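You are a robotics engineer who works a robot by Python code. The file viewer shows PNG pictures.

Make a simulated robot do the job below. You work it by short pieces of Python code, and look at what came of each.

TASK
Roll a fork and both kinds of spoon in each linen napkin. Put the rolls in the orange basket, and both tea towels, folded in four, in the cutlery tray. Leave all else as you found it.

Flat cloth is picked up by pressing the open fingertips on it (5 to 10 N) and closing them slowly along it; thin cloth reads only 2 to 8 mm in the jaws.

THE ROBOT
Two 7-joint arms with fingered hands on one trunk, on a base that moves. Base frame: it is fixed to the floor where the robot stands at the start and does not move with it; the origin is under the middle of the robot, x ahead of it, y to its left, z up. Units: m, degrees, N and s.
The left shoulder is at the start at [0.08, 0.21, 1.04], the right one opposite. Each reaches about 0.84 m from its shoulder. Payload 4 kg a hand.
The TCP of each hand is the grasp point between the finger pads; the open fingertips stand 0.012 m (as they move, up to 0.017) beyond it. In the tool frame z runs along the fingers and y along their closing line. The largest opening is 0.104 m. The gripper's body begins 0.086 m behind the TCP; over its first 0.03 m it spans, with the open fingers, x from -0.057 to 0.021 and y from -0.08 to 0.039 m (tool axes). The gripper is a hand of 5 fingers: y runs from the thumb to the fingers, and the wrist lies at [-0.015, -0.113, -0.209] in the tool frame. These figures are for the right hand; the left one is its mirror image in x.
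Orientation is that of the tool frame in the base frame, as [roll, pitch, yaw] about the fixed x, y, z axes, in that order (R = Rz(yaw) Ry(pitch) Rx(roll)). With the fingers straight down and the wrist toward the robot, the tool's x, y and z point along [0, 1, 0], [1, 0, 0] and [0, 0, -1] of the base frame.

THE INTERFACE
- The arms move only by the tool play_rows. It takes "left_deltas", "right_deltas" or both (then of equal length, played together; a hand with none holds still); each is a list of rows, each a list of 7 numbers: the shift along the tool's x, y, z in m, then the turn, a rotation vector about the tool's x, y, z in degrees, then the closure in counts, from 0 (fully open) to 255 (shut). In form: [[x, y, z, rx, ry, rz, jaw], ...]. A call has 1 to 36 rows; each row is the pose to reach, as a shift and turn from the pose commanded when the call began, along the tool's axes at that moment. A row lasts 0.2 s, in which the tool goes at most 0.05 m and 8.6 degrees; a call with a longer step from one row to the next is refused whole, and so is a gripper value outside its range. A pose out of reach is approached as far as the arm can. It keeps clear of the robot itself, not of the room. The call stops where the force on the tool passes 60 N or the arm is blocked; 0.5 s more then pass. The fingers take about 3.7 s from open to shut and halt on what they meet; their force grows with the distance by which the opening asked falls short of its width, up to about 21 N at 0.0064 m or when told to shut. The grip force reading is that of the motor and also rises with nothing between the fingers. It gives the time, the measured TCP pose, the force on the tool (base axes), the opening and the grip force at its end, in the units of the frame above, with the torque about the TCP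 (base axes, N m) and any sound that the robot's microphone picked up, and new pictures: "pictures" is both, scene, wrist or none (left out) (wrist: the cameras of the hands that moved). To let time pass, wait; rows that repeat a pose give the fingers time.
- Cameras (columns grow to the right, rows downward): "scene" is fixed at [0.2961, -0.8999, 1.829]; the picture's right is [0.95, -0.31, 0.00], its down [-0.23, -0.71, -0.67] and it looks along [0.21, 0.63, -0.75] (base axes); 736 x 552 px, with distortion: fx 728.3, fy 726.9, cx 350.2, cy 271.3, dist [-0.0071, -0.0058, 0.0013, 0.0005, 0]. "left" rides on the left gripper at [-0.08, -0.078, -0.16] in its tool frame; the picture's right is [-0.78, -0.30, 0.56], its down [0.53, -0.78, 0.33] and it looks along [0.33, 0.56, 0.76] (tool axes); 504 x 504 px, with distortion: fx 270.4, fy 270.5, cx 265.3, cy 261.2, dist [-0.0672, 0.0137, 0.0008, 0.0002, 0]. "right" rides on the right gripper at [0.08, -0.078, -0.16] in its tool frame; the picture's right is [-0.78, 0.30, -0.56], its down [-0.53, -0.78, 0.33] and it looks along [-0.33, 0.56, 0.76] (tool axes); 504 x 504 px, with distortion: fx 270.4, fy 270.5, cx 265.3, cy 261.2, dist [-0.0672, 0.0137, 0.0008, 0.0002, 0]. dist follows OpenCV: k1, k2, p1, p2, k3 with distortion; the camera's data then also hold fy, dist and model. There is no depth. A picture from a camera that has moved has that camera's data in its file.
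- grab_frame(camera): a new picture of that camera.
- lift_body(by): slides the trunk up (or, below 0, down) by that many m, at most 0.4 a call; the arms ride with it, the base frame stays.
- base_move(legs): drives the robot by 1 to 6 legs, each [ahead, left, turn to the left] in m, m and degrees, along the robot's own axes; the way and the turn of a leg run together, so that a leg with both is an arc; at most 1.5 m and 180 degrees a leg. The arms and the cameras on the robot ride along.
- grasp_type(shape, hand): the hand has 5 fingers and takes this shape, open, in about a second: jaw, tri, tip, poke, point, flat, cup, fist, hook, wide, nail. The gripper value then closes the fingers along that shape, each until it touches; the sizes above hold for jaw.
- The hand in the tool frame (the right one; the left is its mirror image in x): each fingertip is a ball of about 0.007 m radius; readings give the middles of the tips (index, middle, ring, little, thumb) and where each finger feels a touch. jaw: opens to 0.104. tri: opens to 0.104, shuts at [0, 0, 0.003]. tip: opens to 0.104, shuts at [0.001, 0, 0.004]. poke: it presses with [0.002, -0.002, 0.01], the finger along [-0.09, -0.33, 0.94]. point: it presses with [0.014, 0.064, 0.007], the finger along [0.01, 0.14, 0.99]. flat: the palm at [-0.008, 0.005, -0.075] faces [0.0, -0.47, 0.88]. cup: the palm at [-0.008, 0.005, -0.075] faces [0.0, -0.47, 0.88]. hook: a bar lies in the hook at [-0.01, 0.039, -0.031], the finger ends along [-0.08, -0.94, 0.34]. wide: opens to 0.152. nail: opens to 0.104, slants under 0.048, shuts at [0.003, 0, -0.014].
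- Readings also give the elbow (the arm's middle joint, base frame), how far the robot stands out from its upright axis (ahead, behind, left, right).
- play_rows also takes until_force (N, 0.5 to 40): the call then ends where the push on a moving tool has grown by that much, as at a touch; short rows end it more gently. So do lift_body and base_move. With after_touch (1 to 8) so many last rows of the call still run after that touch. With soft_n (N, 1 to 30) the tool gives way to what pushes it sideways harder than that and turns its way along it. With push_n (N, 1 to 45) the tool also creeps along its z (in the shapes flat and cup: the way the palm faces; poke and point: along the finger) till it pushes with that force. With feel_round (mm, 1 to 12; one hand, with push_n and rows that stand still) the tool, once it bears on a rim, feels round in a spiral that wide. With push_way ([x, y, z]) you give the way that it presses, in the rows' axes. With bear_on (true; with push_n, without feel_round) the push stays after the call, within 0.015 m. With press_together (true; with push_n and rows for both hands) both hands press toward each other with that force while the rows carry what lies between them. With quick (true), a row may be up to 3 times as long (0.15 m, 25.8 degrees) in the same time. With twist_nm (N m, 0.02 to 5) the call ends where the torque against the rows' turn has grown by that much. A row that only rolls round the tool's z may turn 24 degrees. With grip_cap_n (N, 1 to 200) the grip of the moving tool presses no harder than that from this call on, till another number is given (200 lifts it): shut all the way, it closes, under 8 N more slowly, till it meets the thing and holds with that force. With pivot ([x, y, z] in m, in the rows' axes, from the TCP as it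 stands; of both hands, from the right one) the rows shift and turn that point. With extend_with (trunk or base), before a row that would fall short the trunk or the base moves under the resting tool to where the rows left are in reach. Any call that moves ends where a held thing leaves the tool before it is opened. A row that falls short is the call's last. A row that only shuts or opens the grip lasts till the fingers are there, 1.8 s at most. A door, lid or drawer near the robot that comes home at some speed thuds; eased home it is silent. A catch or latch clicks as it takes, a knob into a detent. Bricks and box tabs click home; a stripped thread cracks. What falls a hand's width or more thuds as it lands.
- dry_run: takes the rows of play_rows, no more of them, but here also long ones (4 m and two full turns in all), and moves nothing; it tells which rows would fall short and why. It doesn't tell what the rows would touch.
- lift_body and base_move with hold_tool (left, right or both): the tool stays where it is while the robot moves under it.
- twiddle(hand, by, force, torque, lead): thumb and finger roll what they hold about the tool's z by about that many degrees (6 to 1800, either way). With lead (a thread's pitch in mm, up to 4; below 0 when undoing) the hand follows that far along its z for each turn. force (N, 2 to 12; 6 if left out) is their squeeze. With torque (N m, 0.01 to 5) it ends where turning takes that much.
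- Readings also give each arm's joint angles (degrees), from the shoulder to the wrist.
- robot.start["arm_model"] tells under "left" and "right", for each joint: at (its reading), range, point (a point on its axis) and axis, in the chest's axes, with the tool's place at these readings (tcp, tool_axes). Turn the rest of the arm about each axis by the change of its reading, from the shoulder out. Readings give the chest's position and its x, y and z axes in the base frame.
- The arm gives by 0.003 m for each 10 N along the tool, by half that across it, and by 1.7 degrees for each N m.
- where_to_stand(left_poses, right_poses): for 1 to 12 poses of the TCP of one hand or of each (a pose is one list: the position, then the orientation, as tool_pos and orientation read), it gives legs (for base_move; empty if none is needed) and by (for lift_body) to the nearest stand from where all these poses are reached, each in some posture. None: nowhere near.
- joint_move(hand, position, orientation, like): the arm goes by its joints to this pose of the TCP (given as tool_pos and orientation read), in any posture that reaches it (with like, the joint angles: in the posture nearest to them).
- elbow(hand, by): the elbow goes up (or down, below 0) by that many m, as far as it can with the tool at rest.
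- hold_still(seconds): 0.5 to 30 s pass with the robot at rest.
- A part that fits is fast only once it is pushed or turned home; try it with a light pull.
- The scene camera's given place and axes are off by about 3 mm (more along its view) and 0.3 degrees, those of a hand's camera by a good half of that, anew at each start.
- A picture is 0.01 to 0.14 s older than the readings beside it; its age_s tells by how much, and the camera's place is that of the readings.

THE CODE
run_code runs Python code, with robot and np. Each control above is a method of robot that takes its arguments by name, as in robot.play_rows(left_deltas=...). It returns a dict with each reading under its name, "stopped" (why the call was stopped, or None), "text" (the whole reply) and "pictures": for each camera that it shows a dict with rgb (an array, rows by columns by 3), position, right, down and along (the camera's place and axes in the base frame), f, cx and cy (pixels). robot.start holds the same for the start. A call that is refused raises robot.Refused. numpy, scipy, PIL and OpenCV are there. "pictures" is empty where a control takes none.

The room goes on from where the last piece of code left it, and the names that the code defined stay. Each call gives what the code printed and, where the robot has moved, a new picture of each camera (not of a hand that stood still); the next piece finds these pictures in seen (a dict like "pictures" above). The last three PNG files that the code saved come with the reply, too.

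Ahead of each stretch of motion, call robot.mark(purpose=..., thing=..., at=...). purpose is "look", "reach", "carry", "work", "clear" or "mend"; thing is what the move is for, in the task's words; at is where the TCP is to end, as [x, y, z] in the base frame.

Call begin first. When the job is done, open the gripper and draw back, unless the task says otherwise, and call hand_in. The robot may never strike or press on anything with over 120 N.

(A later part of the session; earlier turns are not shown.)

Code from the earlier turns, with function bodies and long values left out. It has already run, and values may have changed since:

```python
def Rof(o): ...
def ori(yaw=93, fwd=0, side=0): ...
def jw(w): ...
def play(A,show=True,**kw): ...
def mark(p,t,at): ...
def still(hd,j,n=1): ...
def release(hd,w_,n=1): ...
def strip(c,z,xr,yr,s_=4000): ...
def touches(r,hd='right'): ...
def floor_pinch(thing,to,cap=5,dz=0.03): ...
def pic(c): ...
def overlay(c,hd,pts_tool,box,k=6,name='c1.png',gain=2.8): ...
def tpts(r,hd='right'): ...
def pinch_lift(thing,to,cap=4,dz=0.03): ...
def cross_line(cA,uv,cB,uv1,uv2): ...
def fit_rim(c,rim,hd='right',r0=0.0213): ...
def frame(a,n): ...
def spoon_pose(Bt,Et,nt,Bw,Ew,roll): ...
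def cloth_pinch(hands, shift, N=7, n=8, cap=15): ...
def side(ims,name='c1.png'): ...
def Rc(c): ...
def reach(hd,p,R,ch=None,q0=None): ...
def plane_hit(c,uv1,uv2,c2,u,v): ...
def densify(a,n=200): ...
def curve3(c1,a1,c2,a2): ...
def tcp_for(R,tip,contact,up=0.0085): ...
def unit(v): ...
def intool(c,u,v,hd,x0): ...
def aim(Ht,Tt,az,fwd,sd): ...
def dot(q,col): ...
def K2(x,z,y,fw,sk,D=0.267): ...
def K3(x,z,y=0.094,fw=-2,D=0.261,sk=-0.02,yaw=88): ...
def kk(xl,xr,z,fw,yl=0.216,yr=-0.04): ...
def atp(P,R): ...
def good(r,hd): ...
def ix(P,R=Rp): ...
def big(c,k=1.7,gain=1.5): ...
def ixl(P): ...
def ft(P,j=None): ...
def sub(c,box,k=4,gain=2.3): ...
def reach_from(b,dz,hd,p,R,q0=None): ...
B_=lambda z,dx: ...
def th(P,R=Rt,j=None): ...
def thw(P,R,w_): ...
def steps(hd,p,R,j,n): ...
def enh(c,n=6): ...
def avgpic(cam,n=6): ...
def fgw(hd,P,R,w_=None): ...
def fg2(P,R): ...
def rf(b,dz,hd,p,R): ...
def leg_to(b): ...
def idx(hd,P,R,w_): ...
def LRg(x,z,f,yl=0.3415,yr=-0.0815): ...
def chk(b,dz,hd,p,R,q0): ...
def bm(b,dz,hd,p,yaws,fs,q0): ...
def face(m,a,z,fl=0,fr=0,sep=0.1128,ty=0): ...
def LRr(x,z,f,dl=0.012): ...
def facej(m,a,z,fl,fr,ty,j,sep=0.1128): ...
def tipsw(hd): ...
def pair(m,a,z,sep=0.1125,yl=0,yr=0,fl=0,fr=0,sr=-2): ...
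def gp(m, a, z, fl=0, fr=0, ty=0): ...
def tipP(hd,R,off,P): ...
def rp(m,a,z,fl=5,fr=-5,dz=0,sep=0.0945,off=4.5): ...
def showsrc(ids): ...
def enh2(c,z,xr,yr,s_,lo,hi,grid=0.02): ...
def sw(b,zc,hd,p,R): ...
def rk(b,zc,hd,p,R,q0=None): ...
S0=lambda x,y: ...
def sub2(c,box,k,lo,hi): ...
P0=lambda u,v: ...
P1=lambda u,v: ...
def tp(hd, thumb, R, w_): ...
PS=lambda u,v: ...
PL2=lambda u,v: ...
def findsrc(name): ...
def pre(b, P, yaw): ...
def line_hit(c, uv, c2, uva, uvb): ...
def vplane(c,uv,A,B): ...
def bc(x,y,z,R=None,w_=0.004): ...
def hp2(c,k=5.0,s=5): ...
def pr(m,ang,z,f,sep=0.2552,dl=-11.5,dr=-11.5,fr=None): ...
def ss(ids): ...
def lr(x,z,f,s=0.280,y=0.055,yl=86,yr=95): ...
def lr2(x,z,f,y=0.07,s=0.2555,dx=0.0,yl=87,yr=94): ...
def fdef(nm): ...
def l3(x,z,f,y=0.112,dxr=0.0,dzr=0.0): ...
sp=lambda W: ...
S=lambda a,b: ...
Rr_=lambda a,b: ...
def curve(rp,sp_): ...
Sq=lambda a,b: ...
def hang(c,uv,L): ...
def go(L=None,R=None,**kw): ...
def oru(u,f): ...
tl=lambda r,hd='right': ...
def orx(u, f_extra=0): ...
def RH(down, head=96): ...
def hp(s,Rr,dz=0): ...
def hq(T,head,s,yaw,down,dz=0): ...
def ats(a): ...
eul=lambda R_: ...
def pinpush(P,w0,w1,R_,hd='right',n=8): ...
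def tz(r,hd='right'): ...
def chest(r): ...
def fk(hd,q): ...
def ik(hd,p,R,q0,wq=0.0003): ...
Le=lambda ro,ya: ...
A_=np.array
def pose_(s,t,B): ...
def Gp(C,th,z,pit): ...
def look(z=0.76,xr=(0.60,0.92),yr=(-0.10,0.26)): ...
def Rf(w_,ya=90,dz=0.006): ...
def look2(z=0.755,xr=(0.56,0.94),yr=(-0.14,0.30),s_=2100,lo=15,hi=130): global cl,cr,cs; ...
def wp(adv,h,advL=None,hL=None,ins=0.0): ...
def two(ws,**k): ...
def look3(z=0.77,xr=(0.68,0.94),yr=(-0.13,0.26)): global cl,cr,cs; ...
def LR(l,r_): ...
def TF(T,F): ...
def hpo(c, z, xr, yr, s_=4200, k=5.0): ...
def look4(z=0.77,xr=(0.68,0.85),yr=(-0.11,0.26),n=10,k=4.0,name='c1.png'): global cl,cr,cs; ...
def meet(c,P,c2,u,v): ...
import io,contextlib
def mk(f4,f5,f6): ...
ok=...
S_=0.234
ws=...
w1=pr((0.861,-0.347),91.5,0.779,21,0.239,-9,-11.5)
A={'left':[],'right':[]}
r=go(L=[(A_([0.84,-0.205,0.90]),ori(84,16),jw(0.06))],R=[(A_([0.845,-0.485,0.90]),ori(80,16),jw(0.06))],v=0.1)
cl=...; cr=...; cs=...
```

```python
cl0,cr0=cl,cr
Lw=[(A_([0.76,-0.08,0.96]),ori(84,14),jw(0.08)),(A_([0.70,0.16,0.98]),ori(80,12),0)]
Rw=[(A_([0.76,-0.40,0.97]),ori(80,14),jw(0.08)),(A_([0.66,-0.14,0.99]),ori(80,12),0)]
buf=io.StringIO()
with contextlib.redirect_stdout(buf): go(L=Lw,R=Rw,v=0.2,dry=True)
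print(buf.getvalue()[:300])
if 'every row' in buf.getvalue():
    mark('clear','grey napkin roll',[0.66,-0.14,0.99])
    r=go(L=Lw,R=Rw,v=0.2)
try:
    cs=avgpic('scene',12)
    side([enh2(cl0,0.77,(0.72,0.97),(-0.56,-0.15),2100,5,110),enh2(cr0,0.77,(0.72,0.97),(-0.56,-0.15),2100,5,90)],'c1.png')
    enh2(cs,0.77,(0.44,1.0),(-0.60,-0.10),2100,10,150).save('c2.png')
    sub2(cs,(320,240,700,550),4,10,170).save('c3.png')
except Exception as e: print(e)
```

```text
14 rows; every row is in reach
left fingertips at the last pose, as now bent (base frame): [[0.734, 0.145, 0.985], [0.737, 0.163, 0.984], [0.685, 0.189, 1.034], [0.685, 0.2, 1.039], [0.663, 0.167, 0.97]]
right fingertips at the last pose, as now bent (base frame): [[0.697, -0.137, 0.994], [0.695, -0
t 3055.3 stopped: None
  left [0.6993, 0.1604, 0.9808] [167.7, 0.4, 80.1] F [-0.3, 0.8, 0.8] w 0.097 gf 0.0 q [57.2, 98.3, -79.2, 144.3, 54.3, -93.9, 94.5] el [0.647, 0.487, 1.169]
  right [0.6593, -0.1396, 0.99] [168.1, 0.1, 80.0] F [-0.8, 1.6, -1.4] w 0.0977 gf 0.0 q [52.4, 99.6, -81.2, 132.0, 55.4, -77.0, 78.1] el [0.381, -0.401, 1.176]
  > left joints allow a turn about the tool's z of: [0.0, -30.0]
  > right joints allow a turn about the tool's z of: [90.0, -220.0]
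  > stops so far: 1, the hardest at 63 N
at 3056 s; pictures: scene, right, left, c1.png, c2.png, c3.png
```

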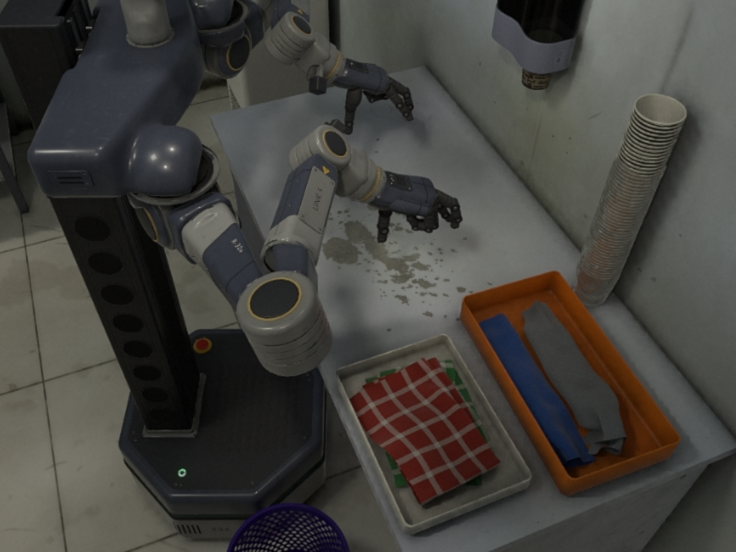

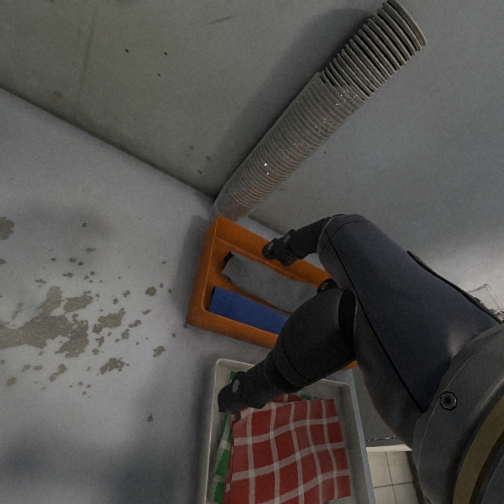

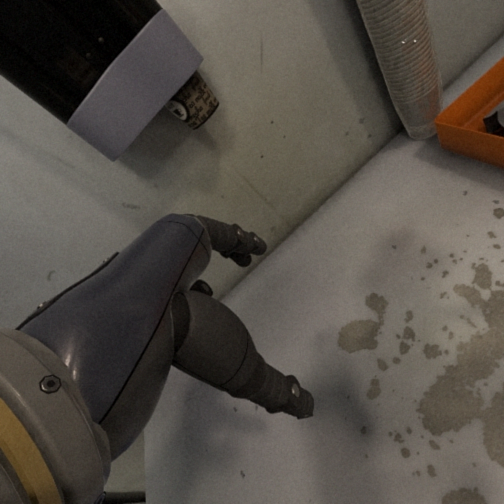

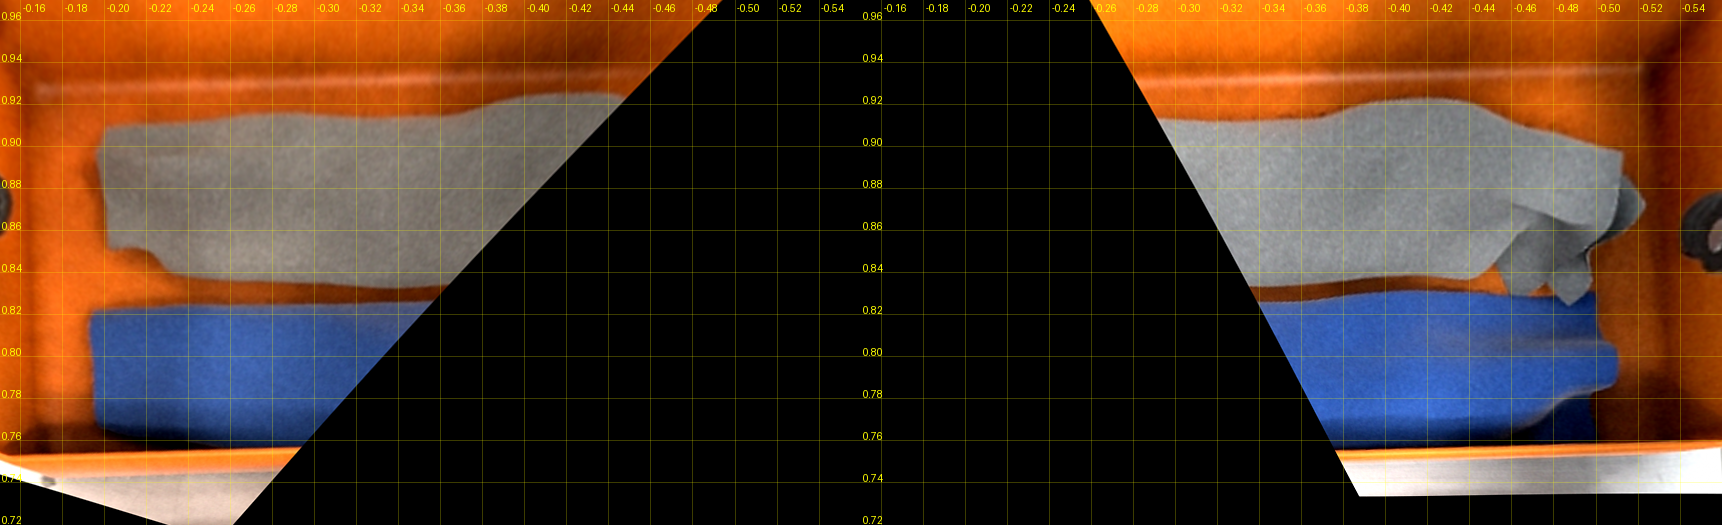

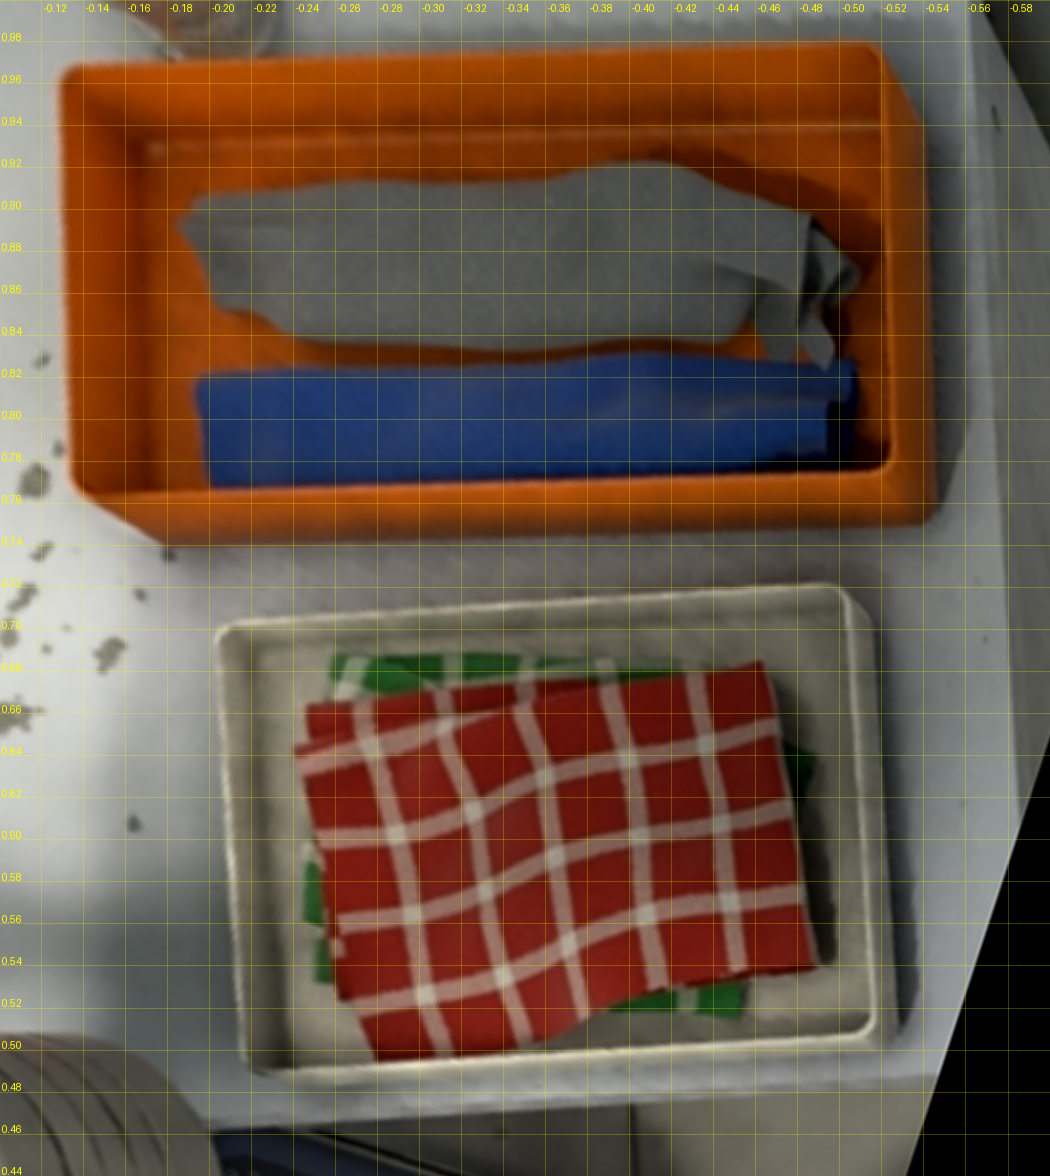

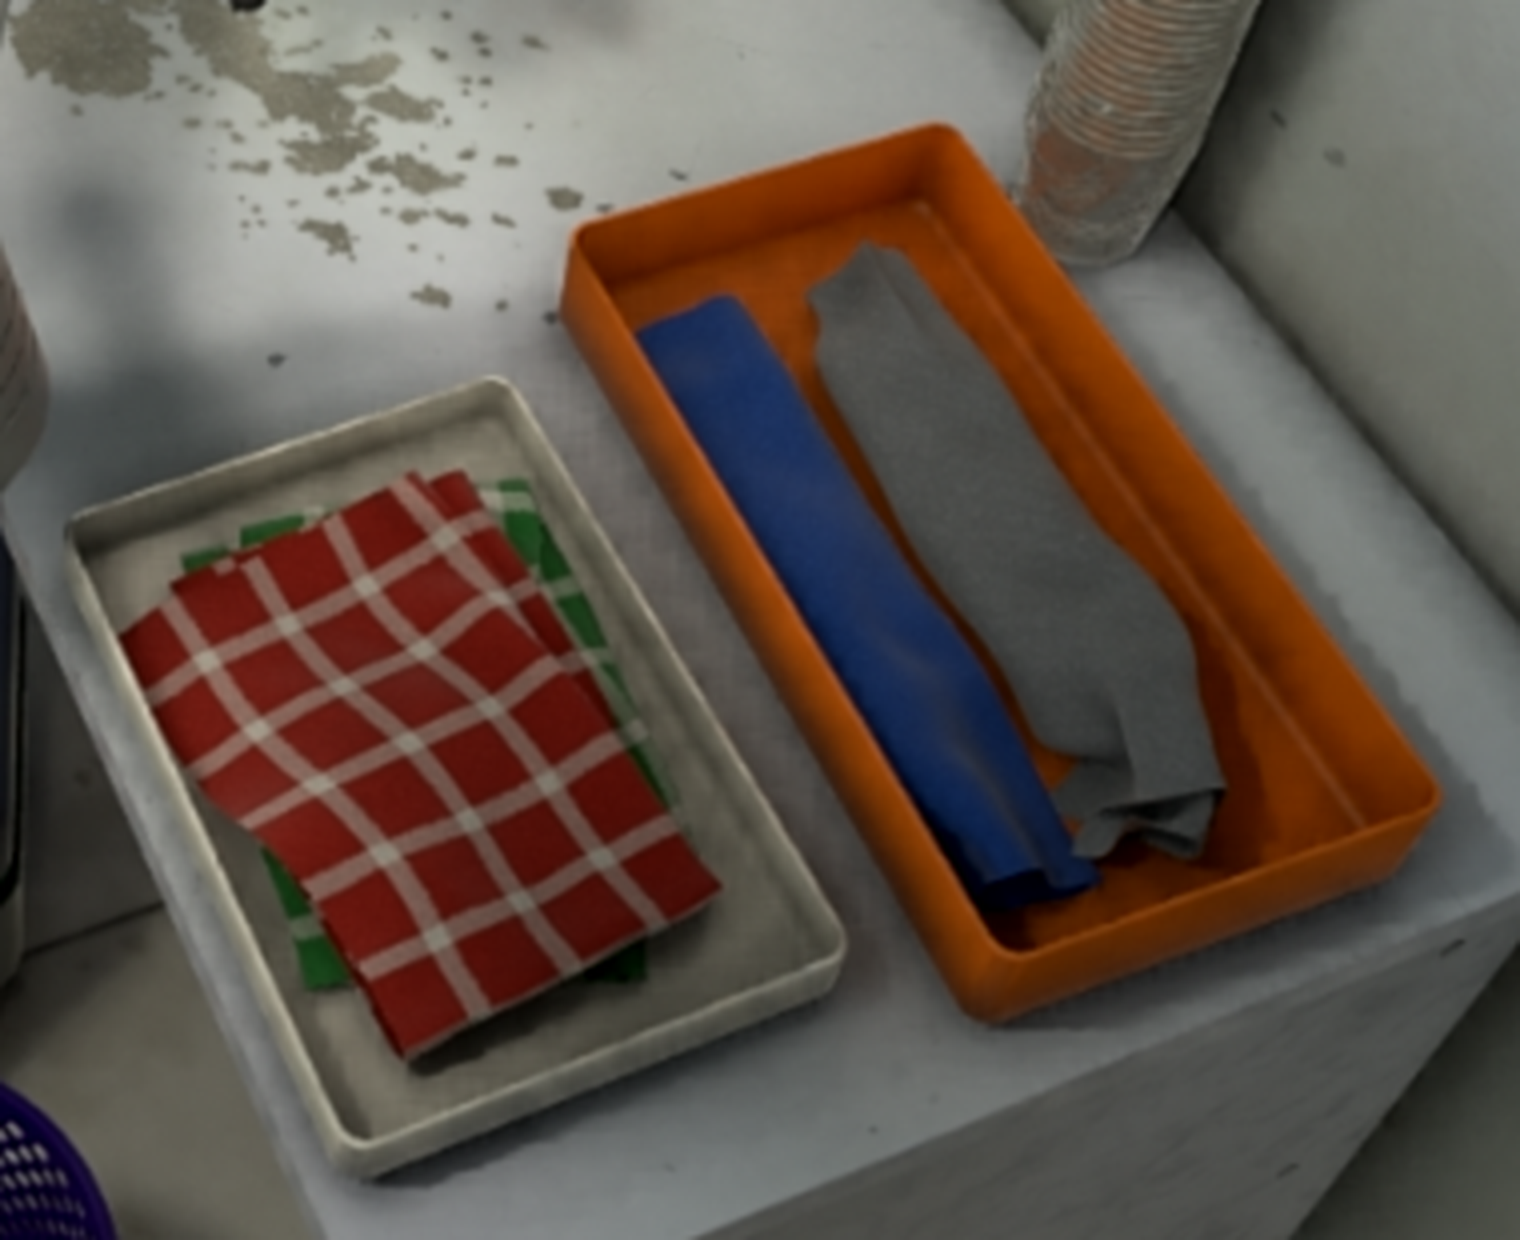

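```python
try:
    cl=avgpic('left',16);cr=avgpic('right',16);cs=avgpic('scene',10)
    side([sub2(cr,(180,205,340,365),6,0,130),sub2(cl,(424,80,504,160),12,0,120)],'c1.png')
    sub2(cs,(490,285,660,480),7,0,120).save('c2.png')
    big(cs,2,1.3).save('c3.png')
except Exception as e: print(e)
```

```text
at 3060 s; pictures: c1.png, c2.png, c3.png
```

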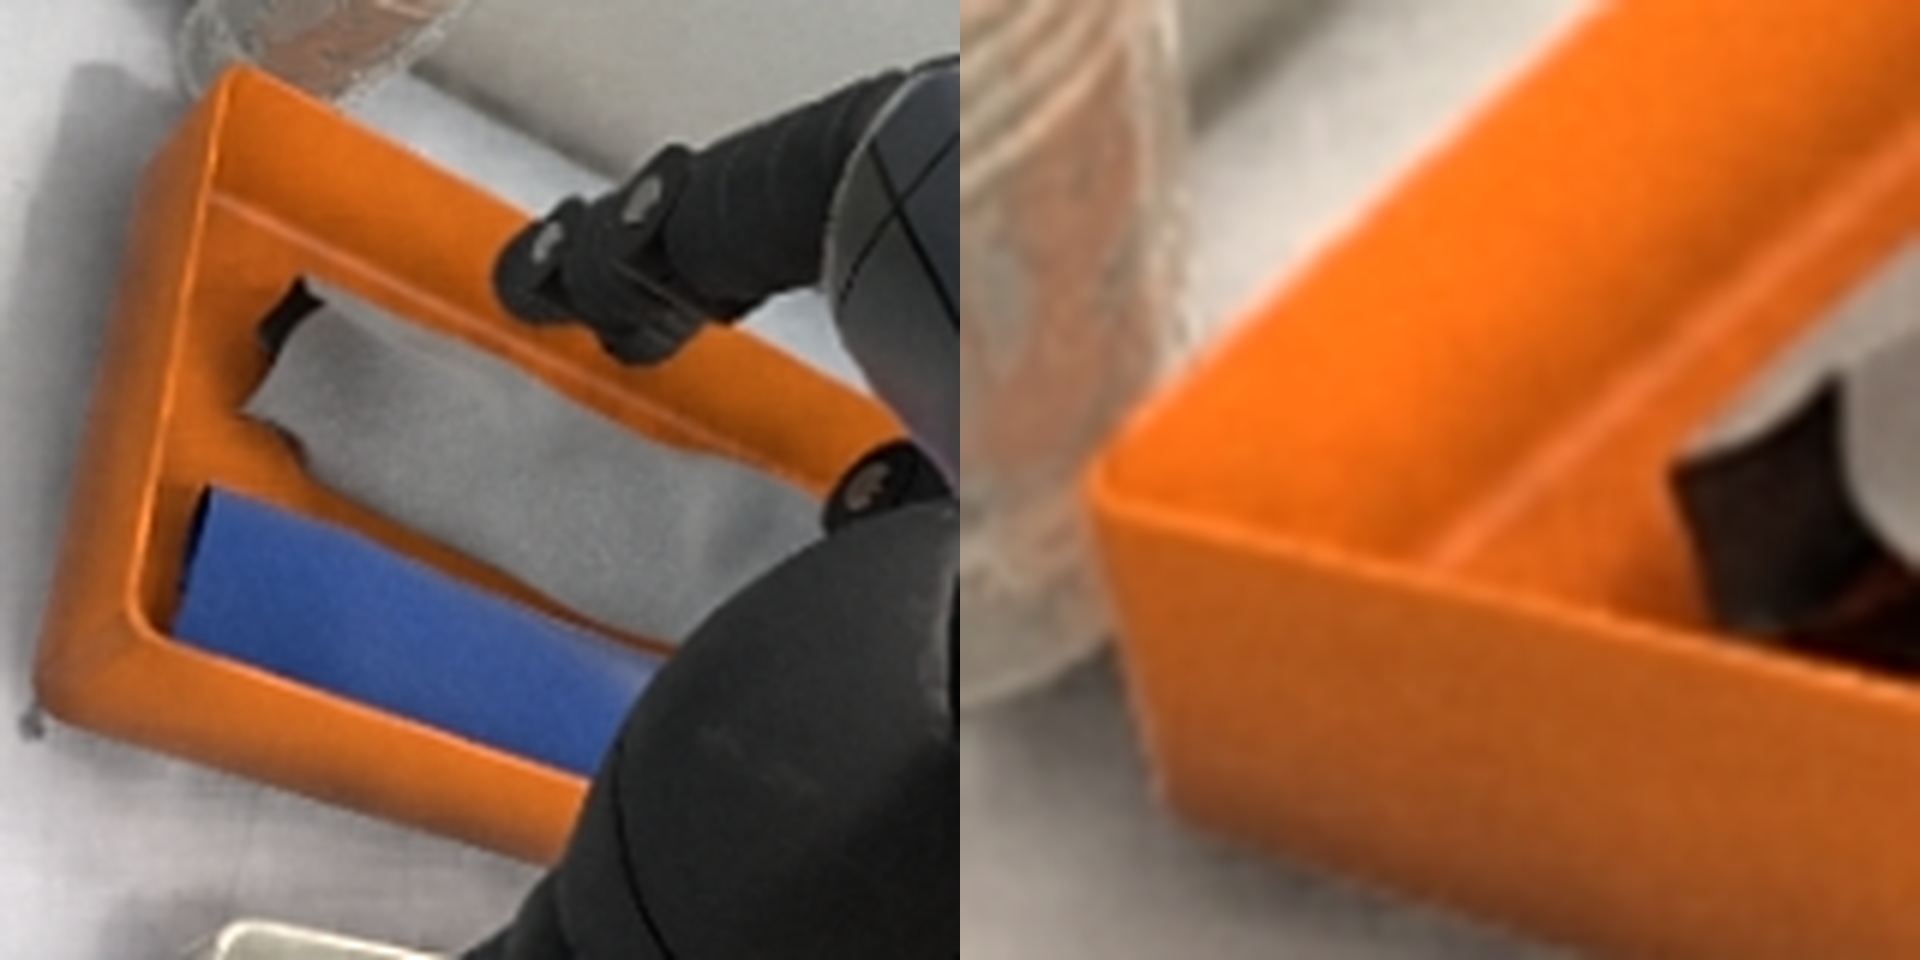

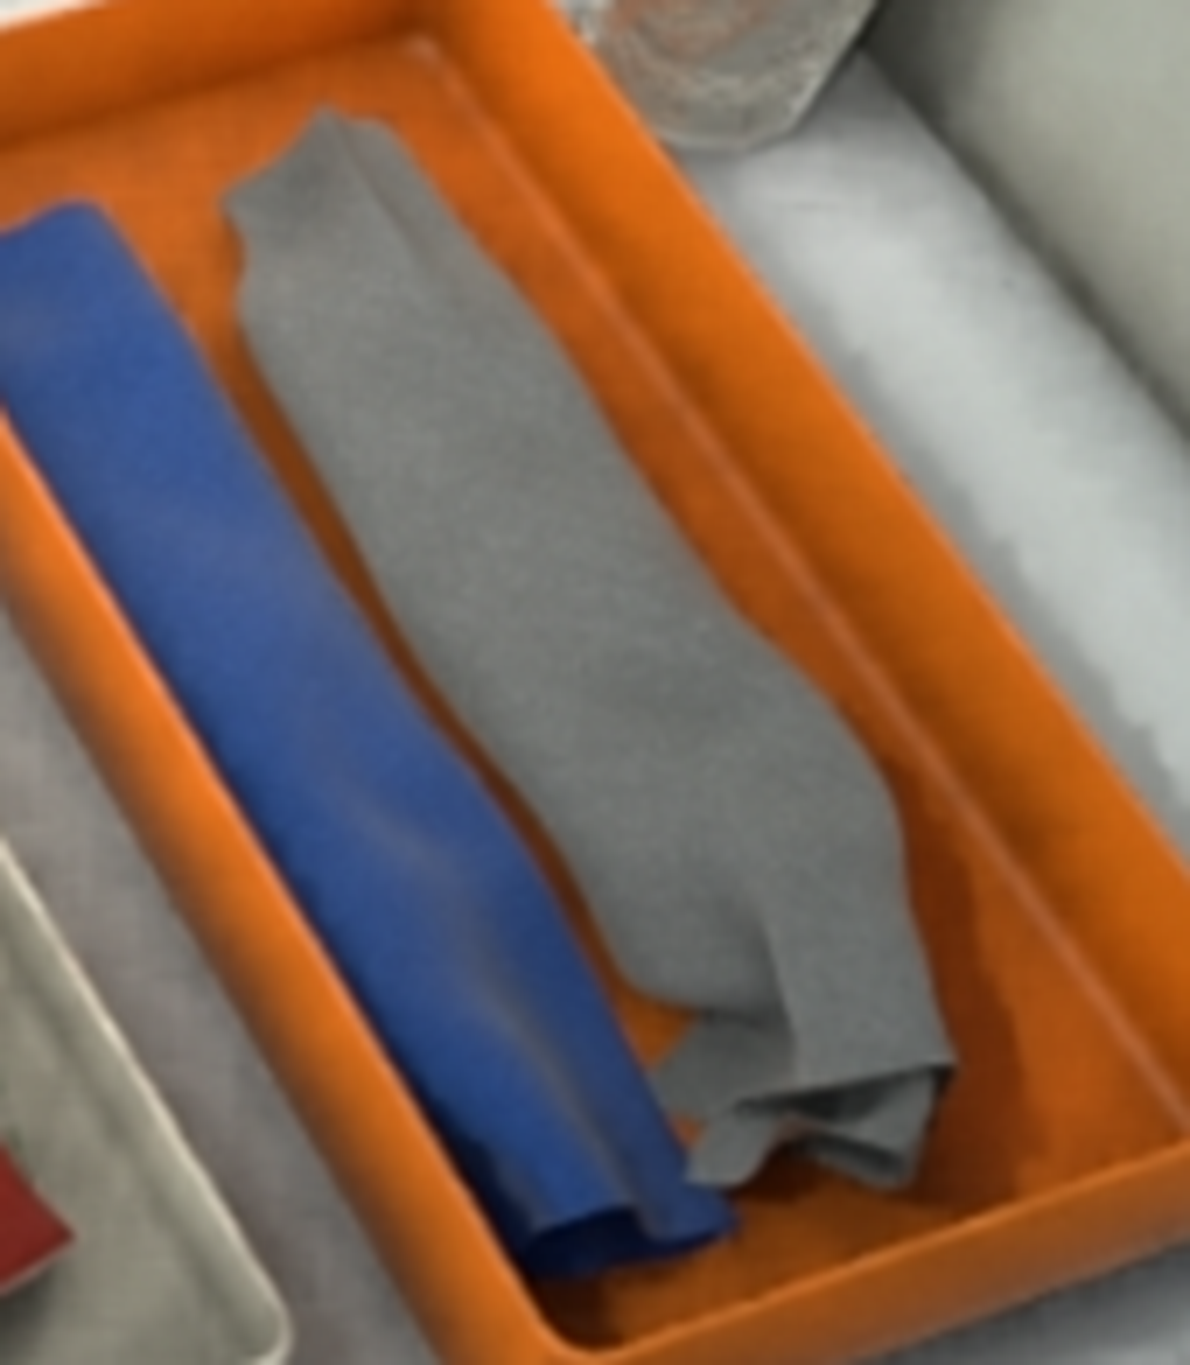

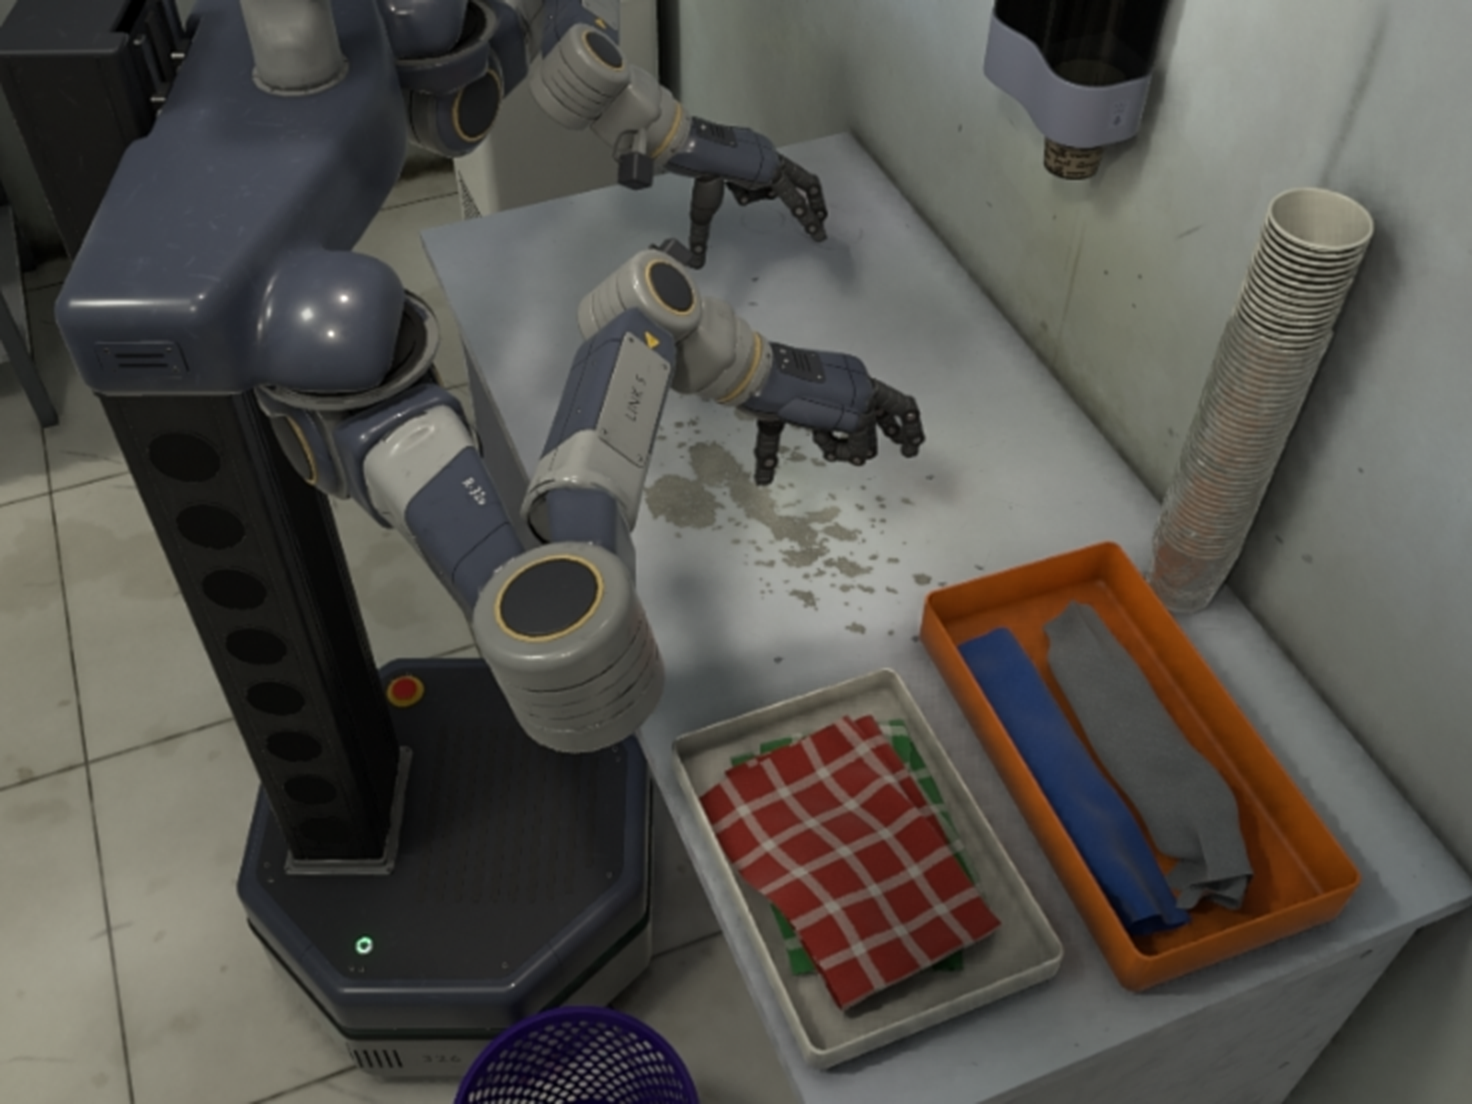

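Request:
hand_in()

```text
Handed in.
```

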